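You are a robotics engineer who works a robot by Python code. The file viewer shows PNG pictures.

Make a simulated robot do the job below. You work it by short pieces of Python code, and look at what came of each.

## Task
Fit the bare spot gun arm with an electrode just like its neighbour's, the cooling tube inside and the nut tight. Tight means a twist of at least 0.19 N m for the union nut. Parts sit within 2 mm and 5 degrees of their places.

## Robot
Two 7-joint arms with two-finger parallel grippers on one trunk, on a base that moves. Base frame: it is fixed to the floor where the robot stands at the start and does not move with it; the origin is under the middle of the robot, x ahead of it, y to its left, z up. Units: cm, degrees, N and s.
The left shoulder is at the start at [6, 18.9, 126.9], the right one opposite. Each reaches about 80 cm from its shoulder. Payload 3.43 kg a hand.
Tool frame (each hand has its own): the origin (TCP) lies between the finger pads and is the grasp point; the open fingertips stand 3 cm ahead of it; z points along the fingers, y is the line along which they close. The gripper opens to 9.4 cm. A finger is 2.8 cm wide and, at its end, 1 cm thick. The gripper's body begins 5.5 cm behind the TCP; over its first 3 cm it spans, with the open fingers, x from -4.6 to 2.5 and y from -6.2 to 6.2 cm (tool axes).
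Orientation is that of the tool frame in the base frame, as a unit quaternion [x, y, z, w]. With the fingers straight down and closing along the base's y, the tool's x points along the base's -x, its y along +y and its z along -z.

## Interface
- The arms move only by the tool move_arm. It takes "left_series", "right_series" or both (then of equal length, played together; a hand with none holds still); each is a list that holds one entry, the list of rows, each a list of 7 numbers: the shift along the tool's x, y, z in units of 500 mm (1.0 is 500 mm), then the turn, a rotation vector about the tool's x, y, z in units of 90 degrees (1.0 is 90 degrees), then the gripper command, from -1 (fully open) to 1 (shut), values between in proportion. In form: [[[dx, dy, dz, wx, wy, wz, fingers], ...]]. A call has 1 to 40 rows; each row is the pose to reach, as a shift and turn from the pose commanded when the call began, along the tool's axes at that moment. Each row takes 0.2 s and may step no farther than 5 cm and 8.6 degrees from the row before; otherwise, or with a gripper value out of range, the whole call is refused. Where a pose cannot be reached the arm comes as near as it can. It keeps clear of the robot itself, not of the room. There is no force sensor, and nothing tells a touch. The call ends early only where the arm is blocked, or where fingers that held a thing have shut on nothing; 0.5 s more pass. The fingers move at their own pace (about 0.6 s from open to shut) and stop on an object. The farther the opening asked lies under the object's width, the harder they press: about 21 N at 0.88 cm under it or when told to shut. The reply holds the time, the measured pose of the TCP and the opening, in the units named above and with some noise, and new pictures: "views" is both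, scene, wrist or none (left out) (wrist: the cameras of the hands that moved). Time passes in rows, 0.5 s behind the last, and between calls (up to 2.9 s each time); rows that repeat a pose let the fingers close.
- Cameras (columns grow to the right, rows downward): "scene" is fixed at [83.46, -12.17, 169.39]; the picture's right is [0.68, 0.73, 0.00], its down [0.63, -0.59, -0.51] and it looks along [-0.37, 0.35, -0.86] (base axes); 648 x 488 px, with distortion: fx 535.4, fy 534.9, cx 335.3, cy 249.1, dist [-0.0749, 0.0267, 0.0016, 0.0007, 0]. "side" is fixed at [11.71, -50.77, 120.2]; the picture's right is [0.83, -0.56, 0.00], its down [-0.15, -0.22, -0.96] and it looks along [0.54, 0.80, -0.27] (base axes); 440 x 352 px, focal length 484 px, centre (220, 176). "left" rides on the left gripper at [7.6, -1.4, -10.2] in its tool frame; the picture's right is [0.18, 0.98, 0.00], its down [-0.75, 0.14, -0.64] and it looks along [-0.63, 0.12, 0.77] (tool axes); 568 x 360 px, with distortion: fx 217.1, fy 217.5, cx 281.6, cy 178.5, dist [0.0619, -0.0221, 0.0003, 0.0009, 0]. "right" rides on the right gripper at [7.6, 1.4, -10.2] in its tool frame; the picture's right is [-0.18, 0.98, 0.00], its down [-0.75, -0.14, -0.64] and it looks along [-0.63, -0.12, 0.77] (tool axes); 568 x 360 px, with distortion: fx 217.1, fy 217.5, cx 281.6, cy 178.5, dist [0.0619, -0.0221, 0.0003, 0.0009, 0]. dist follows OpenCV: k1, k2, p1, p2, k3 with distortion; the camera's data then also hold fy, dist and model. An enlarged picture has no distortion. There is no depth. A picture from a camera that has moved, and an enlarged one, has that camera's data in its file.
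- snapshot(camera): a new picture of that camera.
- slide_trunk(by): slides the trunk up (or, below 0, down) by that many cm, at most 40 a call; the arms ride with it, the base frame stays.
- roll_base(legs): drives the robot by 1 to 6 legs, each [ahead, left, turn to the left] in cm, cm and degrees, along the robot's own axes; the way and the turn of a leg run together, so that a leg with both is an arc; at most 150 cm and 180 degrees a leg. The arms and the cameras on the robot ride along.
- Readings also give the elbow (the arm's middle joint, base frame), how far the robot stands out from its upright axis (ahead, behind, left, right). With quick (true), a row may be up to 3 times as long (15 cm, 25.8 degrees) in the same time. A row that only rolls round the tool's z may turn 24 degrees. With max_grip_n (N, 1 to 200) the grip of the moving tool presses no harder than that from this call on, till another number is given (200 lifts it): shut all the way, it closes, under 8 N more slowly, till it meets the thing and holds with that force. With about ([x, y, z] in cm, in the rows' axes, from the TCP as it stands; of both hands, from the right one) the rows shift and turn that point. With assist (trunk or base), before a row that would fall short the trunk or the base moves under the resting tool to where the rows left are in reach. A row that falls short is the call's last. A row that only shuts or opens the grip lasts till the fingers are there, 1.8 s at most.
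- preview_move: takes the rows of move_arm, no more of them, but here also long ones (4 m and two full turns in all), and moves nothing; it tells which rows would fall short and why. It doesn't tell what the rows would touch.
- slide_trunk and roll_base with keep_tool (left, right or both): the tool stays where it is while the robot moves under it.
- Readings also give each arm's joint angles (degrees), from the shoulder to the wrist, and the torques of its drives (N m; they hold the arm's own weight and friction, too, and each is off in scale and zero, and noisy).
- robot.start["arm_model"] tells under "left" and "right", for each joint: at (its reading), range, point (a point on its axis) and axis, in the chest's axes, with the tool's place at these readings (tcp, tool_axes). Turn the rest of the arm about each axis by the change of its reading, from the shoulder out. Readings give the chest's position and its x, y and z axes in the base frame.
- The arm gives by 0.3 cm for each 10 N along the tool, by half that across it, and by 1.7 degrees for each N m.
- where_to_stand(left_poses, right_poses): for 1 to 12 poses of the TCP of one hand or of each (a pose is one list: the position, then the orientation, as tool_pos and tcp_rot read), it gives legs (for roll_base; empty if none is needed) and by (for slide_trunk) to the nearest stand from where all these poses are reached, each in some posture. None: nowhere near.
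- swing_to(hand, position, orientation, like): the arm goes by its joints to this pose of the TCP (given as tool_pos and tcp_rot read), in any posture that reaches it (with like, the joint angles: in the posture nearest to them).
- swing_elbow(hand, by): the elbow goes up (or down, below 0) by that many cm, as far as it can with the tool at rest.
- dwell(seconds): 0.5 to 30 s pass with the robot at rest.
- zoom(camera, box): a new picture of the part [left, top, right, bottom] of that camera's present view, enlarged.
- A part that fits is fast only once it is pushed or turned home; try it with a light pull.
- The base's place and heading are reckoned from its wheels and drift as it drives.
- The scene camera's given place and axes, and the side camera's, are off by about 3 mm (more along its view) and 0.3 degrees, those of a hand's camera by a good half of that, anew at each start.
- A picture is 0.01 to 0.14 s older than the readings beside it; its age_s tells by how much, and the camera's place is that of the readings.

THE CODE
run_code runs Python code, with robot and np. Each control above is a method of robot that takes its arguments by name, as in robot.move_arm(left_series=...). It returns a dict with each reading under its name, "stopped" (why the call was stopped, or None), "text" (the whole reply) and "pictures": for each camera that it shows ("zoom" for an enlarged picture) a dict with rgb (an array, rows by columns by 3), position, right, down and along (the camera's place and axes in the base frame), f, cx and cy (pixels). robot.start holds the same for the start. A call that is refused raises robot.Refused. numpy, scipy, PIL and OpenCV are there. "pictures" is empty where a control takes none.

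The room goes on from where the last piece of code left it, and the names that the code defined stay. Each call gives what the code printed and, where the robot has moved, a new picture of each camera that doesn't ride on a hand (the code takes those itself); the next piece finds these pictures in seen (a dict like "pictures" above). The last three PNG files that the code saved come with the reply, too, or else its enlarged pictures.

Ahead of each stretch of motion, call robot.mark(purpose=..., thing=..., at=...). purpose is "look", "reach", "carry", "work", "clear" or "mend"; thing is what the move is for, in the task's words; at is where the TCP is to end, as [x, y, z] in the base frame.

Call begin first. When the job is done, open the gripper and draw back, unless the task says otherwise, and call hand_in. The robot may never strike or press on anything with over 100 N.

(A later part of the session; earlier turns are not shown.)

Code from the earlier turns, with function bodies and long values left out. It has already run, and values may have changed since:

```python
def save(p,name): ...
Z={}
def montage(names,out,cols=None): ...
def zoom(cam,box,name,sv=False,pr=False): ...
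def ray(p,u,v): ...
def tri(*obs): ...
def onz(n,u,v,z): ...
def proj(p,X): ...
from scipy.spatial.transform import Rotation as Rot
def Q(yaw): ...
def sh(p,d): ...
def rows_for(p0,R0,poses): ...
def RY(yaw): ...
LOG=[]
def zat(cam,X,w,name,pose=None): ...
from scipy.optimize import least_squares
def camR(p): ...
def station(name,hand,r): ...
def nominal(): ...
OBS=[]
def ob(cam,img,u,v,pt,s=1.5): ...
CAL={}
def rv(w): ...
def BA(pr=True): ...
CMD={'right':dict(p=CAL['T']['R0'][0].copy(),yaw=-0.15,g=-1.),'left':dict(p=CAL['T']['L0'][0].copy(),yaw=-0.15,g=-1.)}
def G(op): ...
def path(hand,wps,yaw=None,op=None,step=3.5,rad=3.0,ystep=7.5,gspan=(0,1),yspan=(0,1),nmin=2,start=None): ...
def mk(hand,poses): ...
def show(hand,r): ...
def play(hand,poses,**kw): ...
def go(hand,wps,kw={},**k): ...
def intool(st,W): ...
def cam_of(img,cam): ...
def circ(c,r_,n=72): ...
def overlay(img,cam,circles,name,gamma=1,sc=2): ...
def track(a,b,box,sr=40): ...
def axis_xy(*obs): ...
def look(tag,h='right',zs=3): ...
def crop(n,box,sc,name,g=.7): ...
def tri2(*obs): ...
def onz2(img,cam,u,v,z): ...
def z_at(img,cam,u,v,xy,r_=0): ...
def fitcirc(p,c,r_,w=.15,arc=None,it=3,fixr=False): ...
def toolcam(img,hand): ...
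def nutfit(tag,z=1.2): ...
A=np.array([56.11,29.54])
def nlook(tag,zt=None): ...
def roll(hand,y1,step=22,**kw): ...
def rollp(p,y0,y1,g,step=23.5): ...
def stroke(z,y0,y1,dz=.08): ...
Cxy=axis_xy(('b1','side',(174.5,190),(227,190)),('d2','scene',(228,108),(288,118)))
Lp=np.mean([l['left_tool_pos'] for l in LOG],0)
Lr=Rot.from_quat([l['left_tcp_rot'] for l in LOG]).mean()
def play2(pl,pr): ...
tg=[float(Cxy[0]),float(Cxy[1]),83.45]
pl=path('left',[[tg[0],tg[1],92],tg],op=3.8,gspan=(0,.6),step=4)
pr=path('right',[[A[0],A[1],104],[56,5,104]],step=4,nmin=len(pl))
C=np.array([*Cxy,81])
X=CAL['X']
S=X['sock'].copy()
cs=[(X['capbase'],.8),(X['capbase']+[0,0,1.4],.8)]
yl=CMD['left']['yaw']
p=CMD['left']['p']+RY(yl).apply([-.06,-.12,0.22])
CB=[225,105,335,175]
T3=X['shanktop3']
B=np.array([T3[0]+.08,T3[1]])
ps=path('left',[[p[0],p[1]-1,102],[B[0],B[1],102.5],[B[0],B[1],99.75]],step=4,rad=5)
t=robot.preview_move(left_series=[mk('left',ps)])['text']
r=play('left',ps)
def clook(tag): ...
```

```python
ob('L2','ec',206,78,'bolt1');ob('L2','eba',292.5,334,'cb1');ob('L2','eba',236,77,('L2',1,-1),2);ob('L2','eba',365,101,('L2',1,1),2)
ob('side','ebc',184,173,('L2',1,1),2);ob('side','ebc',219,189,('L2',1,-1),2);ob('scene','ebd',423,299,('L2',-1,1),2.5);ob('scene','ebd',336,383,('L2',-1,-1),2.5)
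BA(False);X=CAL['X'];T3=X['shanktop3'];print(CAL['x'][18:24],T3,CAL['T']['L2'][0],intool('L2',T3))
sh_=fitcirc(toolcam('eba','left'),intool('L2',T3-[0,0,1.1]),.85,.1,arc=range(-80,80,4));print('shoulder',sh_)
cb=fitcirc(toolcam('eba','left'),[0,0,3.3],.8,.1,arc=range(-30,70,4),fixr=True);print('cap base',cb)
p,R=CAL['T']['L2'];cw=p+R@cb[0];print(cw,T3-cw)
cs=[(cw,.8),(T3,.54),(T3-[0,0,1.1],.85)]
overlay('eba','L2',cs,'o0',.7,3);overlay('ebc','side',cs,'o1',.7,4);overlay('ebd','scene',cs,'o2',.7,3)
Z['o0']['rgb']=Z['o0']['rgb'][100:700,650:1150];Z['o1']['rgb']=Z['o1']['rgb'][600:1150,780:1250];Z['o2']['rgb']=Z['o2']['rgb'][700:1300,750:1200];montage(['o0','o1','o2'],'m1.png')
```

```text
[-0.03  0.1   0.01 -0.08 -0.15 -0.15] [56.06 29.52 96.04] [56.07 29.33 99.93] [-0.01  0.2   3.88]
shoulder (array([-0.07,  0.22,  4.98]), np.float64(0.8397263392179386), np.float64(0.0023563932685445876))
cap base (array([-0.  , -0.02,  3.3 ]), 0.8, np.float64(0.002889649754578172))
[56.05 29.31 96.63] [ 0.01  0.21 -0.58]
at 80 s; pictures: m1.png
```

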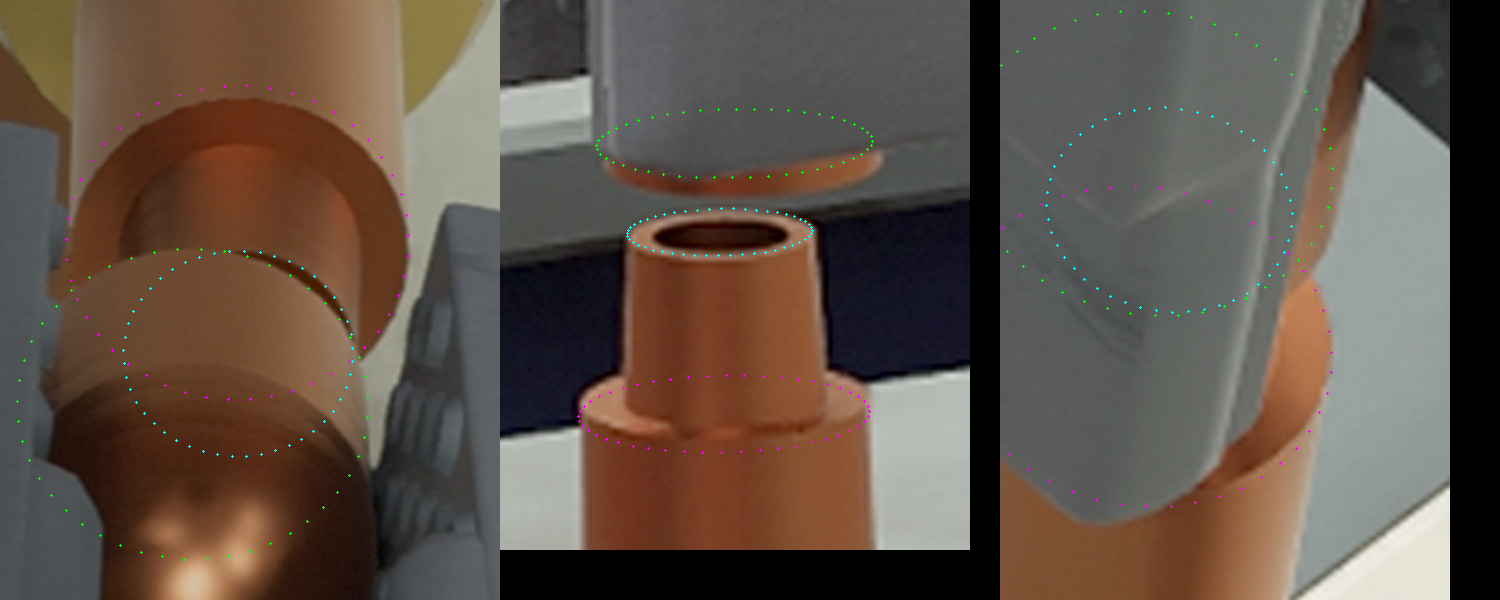

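```python
B=CMD['left']['p'][:2]+[-.04,.21]
robot.mark(purpose='carry',thing='domed electrode cap',at=[float(B[0]),float(B[1]),98.25])
r=play('left',[(np.array([*B,z]),yl,1.) for z in (99.6,99.42)])
clook('ed')
a=track('ebc','edc',(225,30,345,170),20);b=track('ebd','edd',(385,200,470,300),30);print(a,b)
P0=tri2(('ebc','side',280,120),('ebd','scene',290,300))[0];
def shift(a,b):
    Z['_0']=cam_of('ebc','side');Z['_1']=cam_of('ebd','scene');W=np.array([56.1,29.4,97.5])
    f=lambda d:np.r_[(proj(Z['_0'],W+d)-proj(Z['_0'],W))[0]-a[:2],(proj(Z['_1'],W+d)-proj(Z['_1'],W))[0]-b[:2]]
    return least_squares(f,np.zeros(3)).x.round(3).tolist()
print(shift(a,b))
```

```text
t 80.3 stopped None | cmd [56.12 29.73 99.42] -0.2 | pos [56.01, 29.72, 99.51] d [-0.11 -0.01  0.09] rot err [ 0.    0.23 -0.  ] open 1.52 
   q [-20.5, 40.9, 20.6, 94.7, 0.3, 23.9, 20.3] tq [-0.58, -17.07, -12.36, -3.21, -0.21, -0.06, 0.05] chest [12.61, 24.8, 126.93]
[-7.15  9.46  0.97] [ 8.37 -1.77  1.  ]
[-0.051, 0.259, -0.275]
at 80 s; pictures: scene, side, m1.png
```

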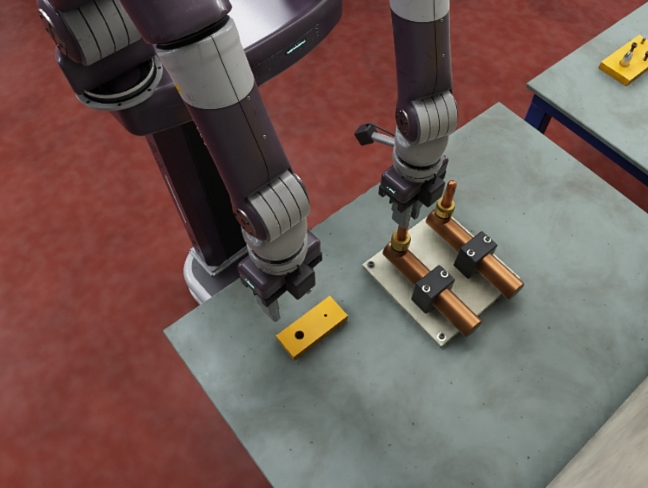

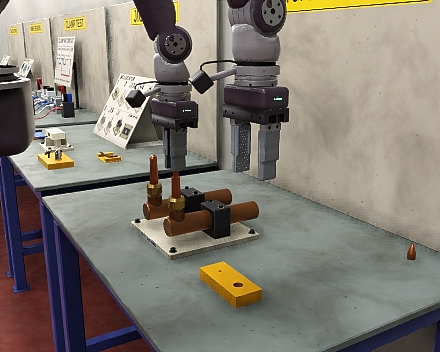

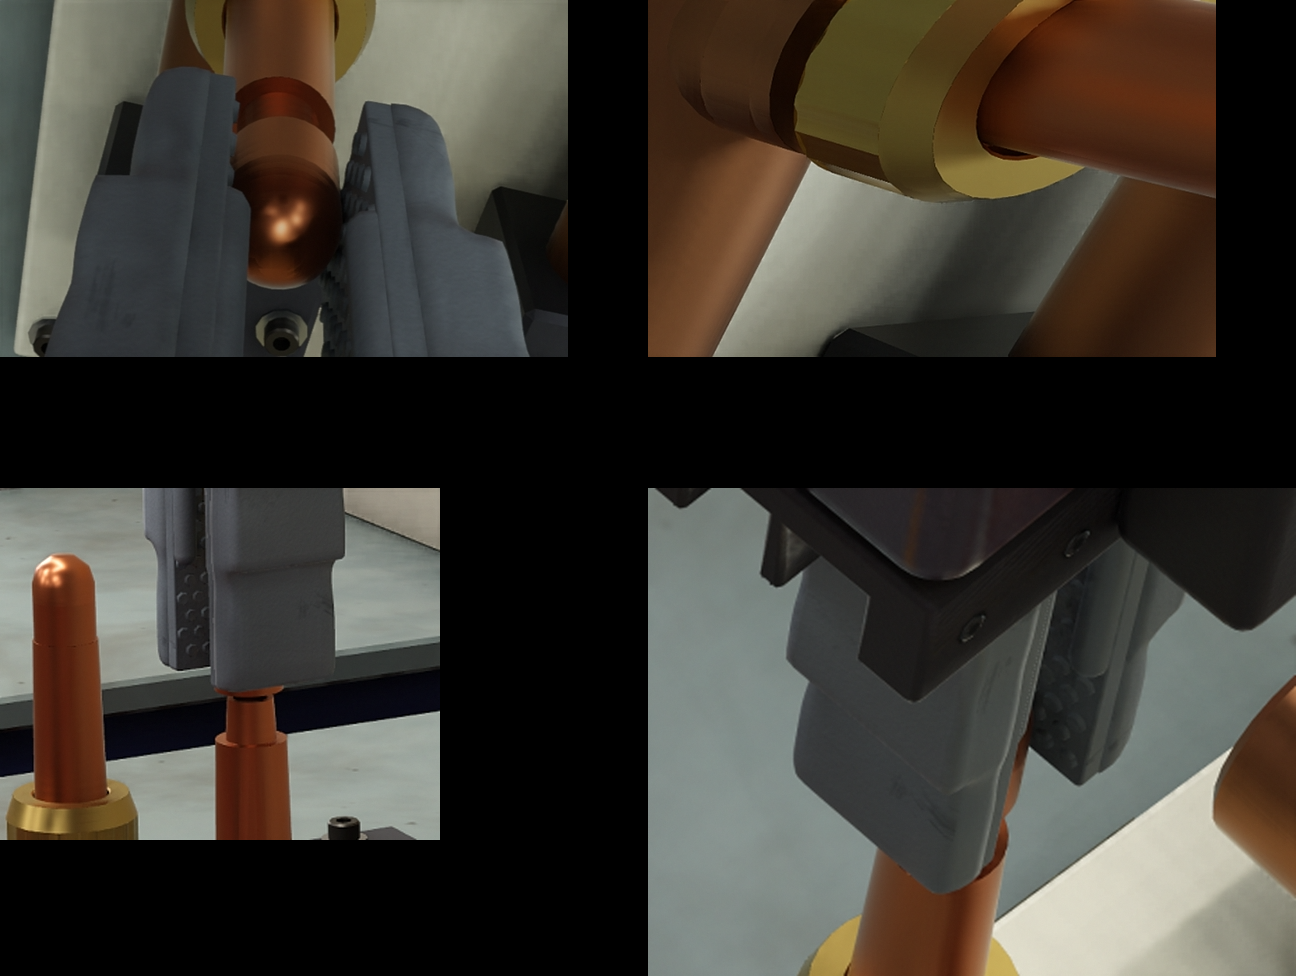

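```python
B=B+[.01,-.04]
robot.mark(purpose='work',thing='domed electrode cap',at=[float(B[0]),float(B[1]),98.2])
r=play('left',[(np.array([*B,z]),yl,1.) for z in (99.25,98.95,98.6,98.3,98.05,97.85)])
clook('ee')
a=track('ebc','eec',(225,30,345,170),80);b=track('ebd','eed',(385,200,470,300),90);print(a,b,shift(a,b),'cap in hand',track('eda','eea',(250,150,335,285),15))
```

```text
t 81.8 stopped None | cmd [56.13 29.69 97.85] -0.2 | pos [56.09, 29.53, 98.37] d [-0.04 -0.16  0.52] rot err [0.   0.11 0.11] open 1.52 
   q [-20.5, 42.7, 21.1, 93.4, 0.2, 22.8, 20.4] tq [0.6, -11.5, -8.74, -2.52, -0.07, -0.36, -0.02] chest [12.42, 24.96, 126.98]
[  6.24 -30.     0.64] [-6.08 51.49  0.99] [0.46, -0.69, 0.4] cap in hand [0.23 0.7  0.99]
at 82 s; pictures: scene, side, m1.png
```

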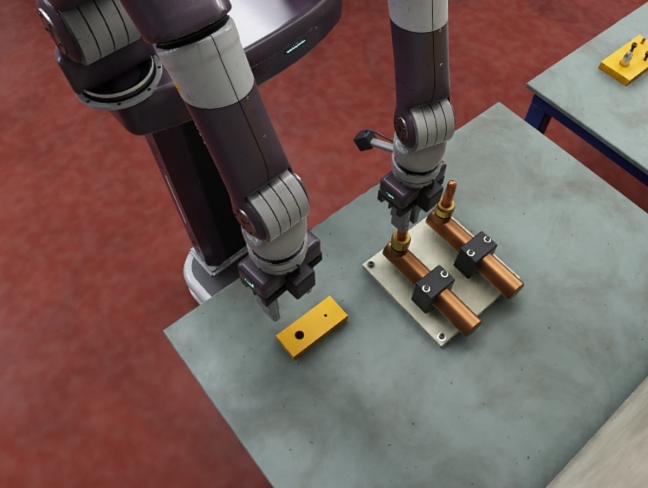

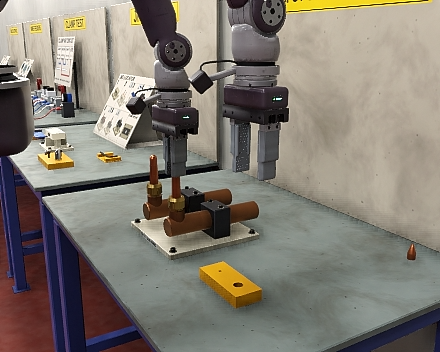

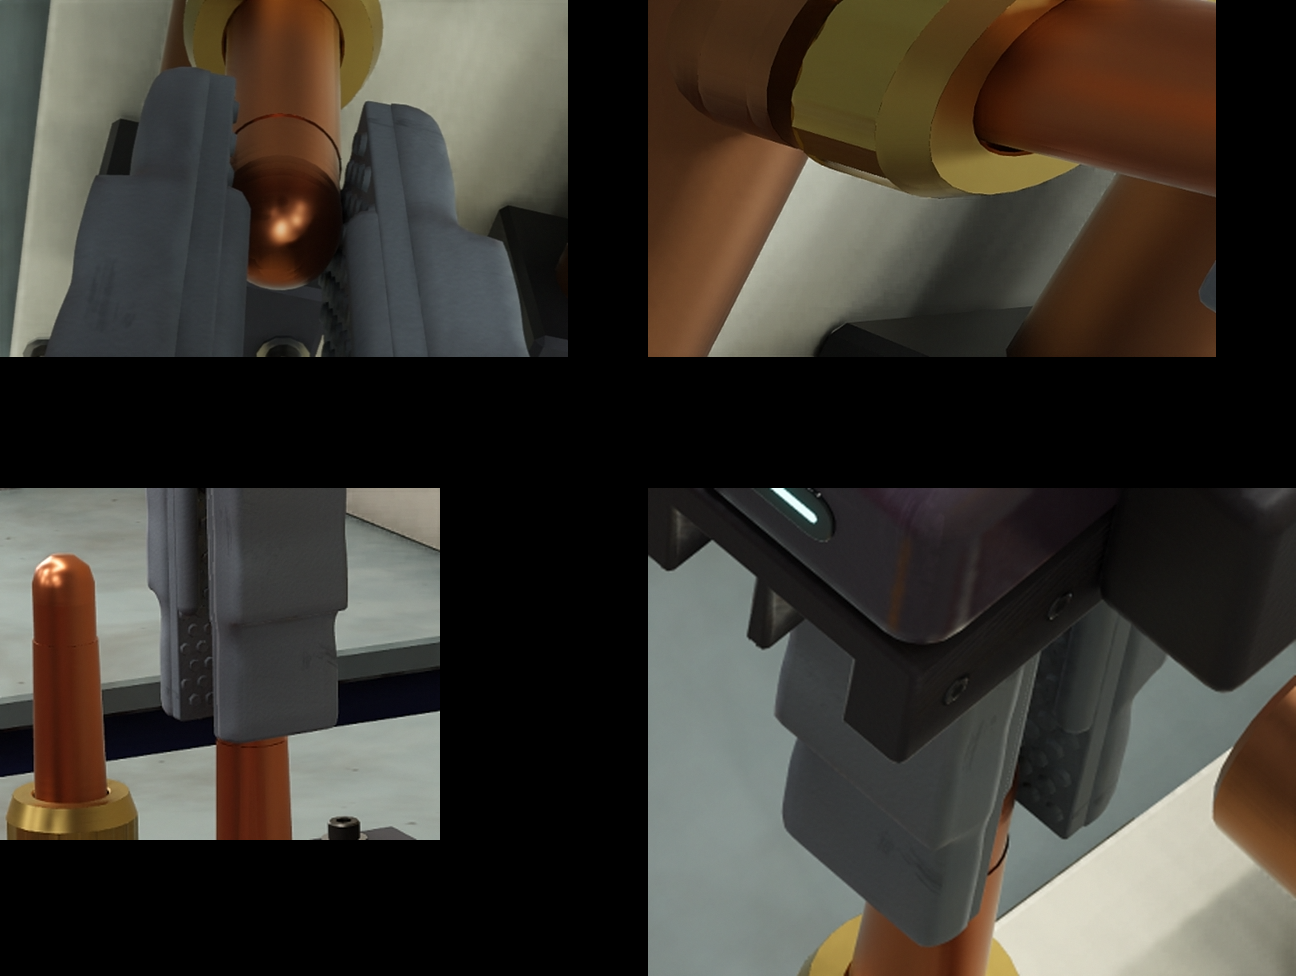

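```python
robot.mark(purpose='work',thing='domed electrode cap',at=[float(B[0]),float(B[1]),98.4])
r=play('left',[(np.array([*B,z]),yl,1.) for z in (98.15,98.4)])
clook('ef')
a=track('eec','efc',(225,90,345,250),15);b=track('eed','efd',(385,250,470,350),20);print(a,b,shift(a,b),'cap in hand',track('eea','efa',(250,150,335,285),15))
```

```text
t 82.4 stopped None | cmd [56.13 29.69 98.4 ] -0.2 | pos [56.1, 29.5, 98.37] d [-0.03 -0.19 -0.03] rot err [ 0.    0.34 -0.  ] open 1.52 
   q [-20.6, 42.4, 21.1, 93.7, 0.2, 22.9, 20.5] tq [-1.05, -18.55, -13.04, -2.5, -0.01, 0.01, 0.07] chest [12.7, 24.89, 126.95]
[0.78 0.64 0.98] [-0.51  1.29  0.99] [0.007, -0.015, -0.01] cap in hand [-0.02  0.48  1.  ]
at 82 s; pictures: scene, side, m1.png
```

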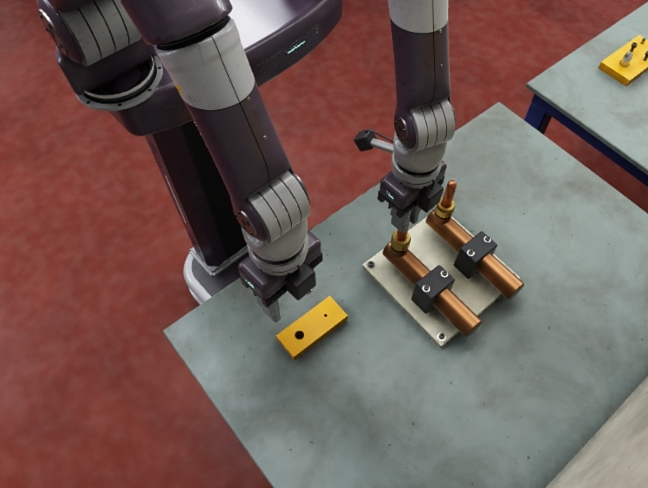

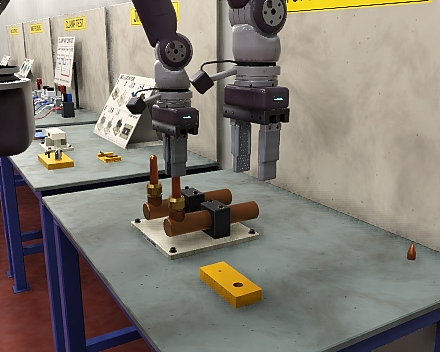

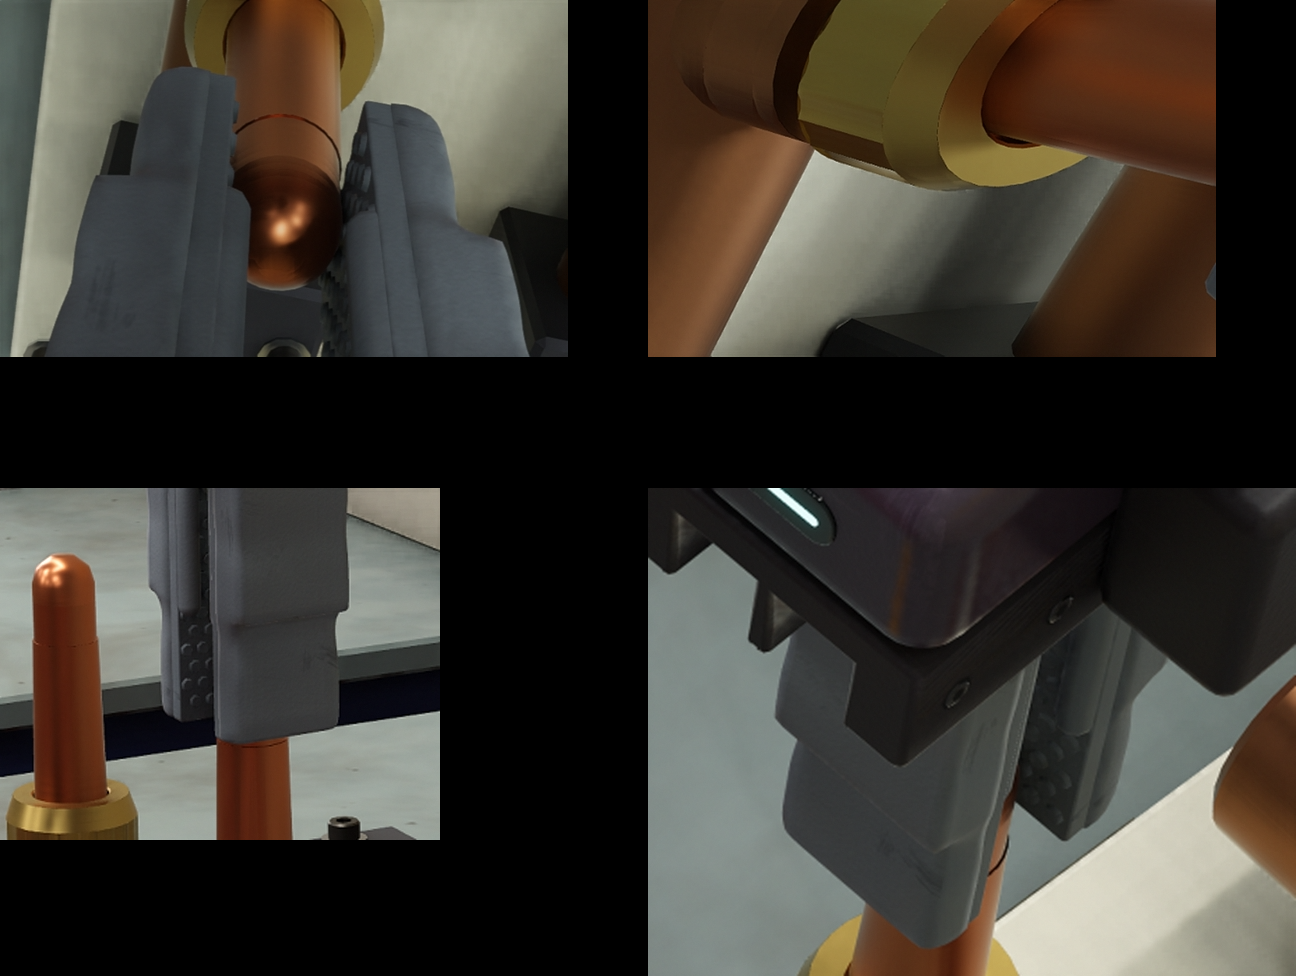

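```python
robot.mark(purpose='clear',thing='domed electrode cap',at=[49,38,113])
p=np.array([*B,98.3])
ps=[(p,yl,G(3.5)),(p,yl,G(4.5))]+path('left',[[B[0],B[1],105],[49,38,113]],op=9.4,step=4,start=dict(p=p,yaw=yl,g=G(4.5)))
r=play('left',ps)
zoom('side',[120,148,220,228],'za');zoom('scene',[365,168,495,266],'zb');zoom('side',[140,150,196,195],'zc');zoom('scene',[378,208,434,250],'zd')
X=CAL['X'];S=X['sock'];NBxy=axis_xy(('b4','side',(181,128),(240,128)),('d2','scene',(304,170),(379,180)));print(NBxy)
overlay('zc','side',[([*S[:2],97.25],.25),([*NBxy,97.25],.25),([*S[:2],95.04],.84),([*NBxy,95.04],.84)],'o0',.8)
montage(['za','zb','zd'],'m1.png');save(Z['o0'],'m2.png')
```

```text
t 85.2 stopped None | cmd [ 49.  38. 113.] -0.2 | pos [48.87, 38.07, 113.05] d [-0.13  0.07  0.05] rot err [-0.   -0.11 -0.  ] open 9.23 
   q [-10.8, 10.3, 19.2, 118.5, 0.0, 31.9, 10.7] tq [-0.7, -10.47, -10.53, -3.8, -0.12, 0.14, 0.06] chest [12.36, 25.03, 127.01]
[56.78 40.47]
at 85 s; pictures: scene, side, m1.png, m2.png
```

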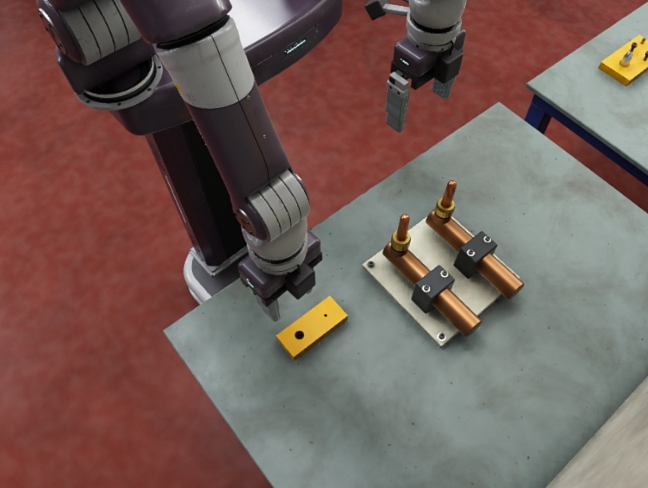

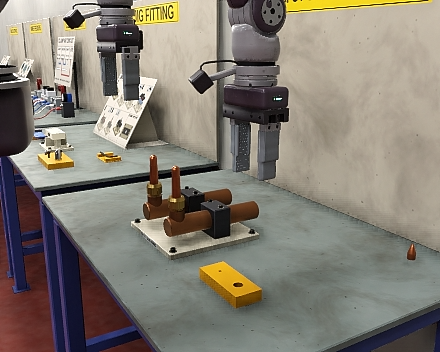

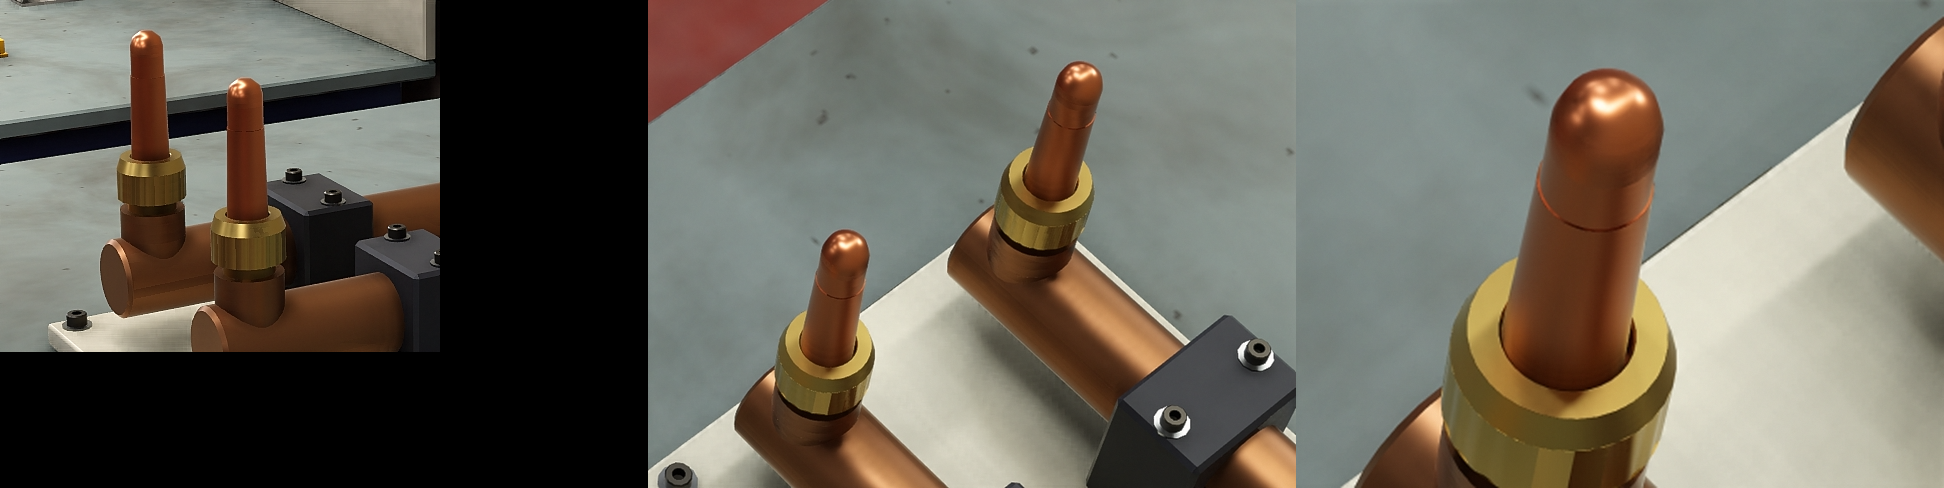

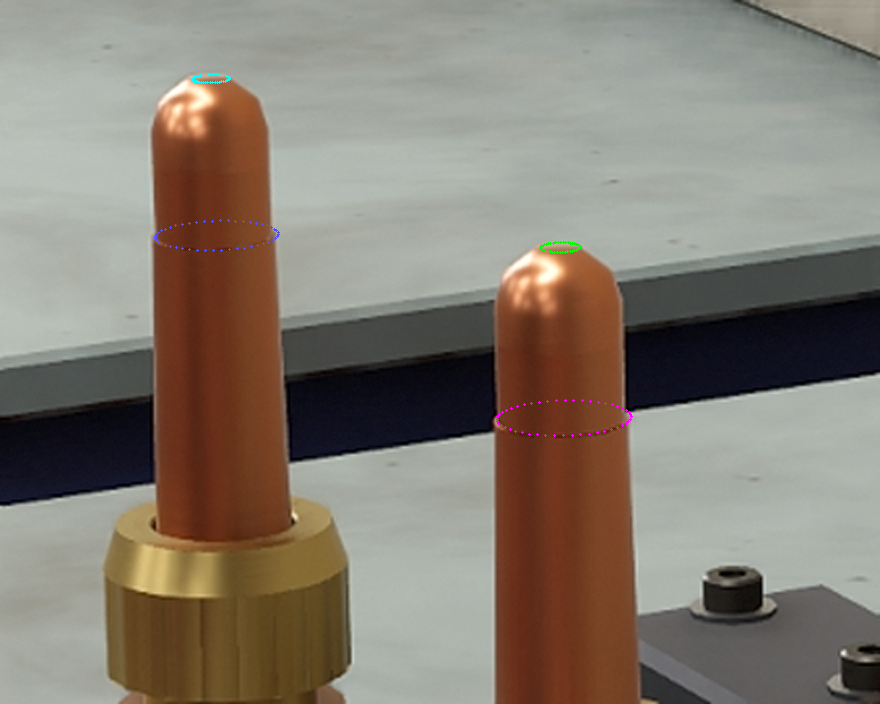

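Request:
hand_in()

```text
Handed in.
```

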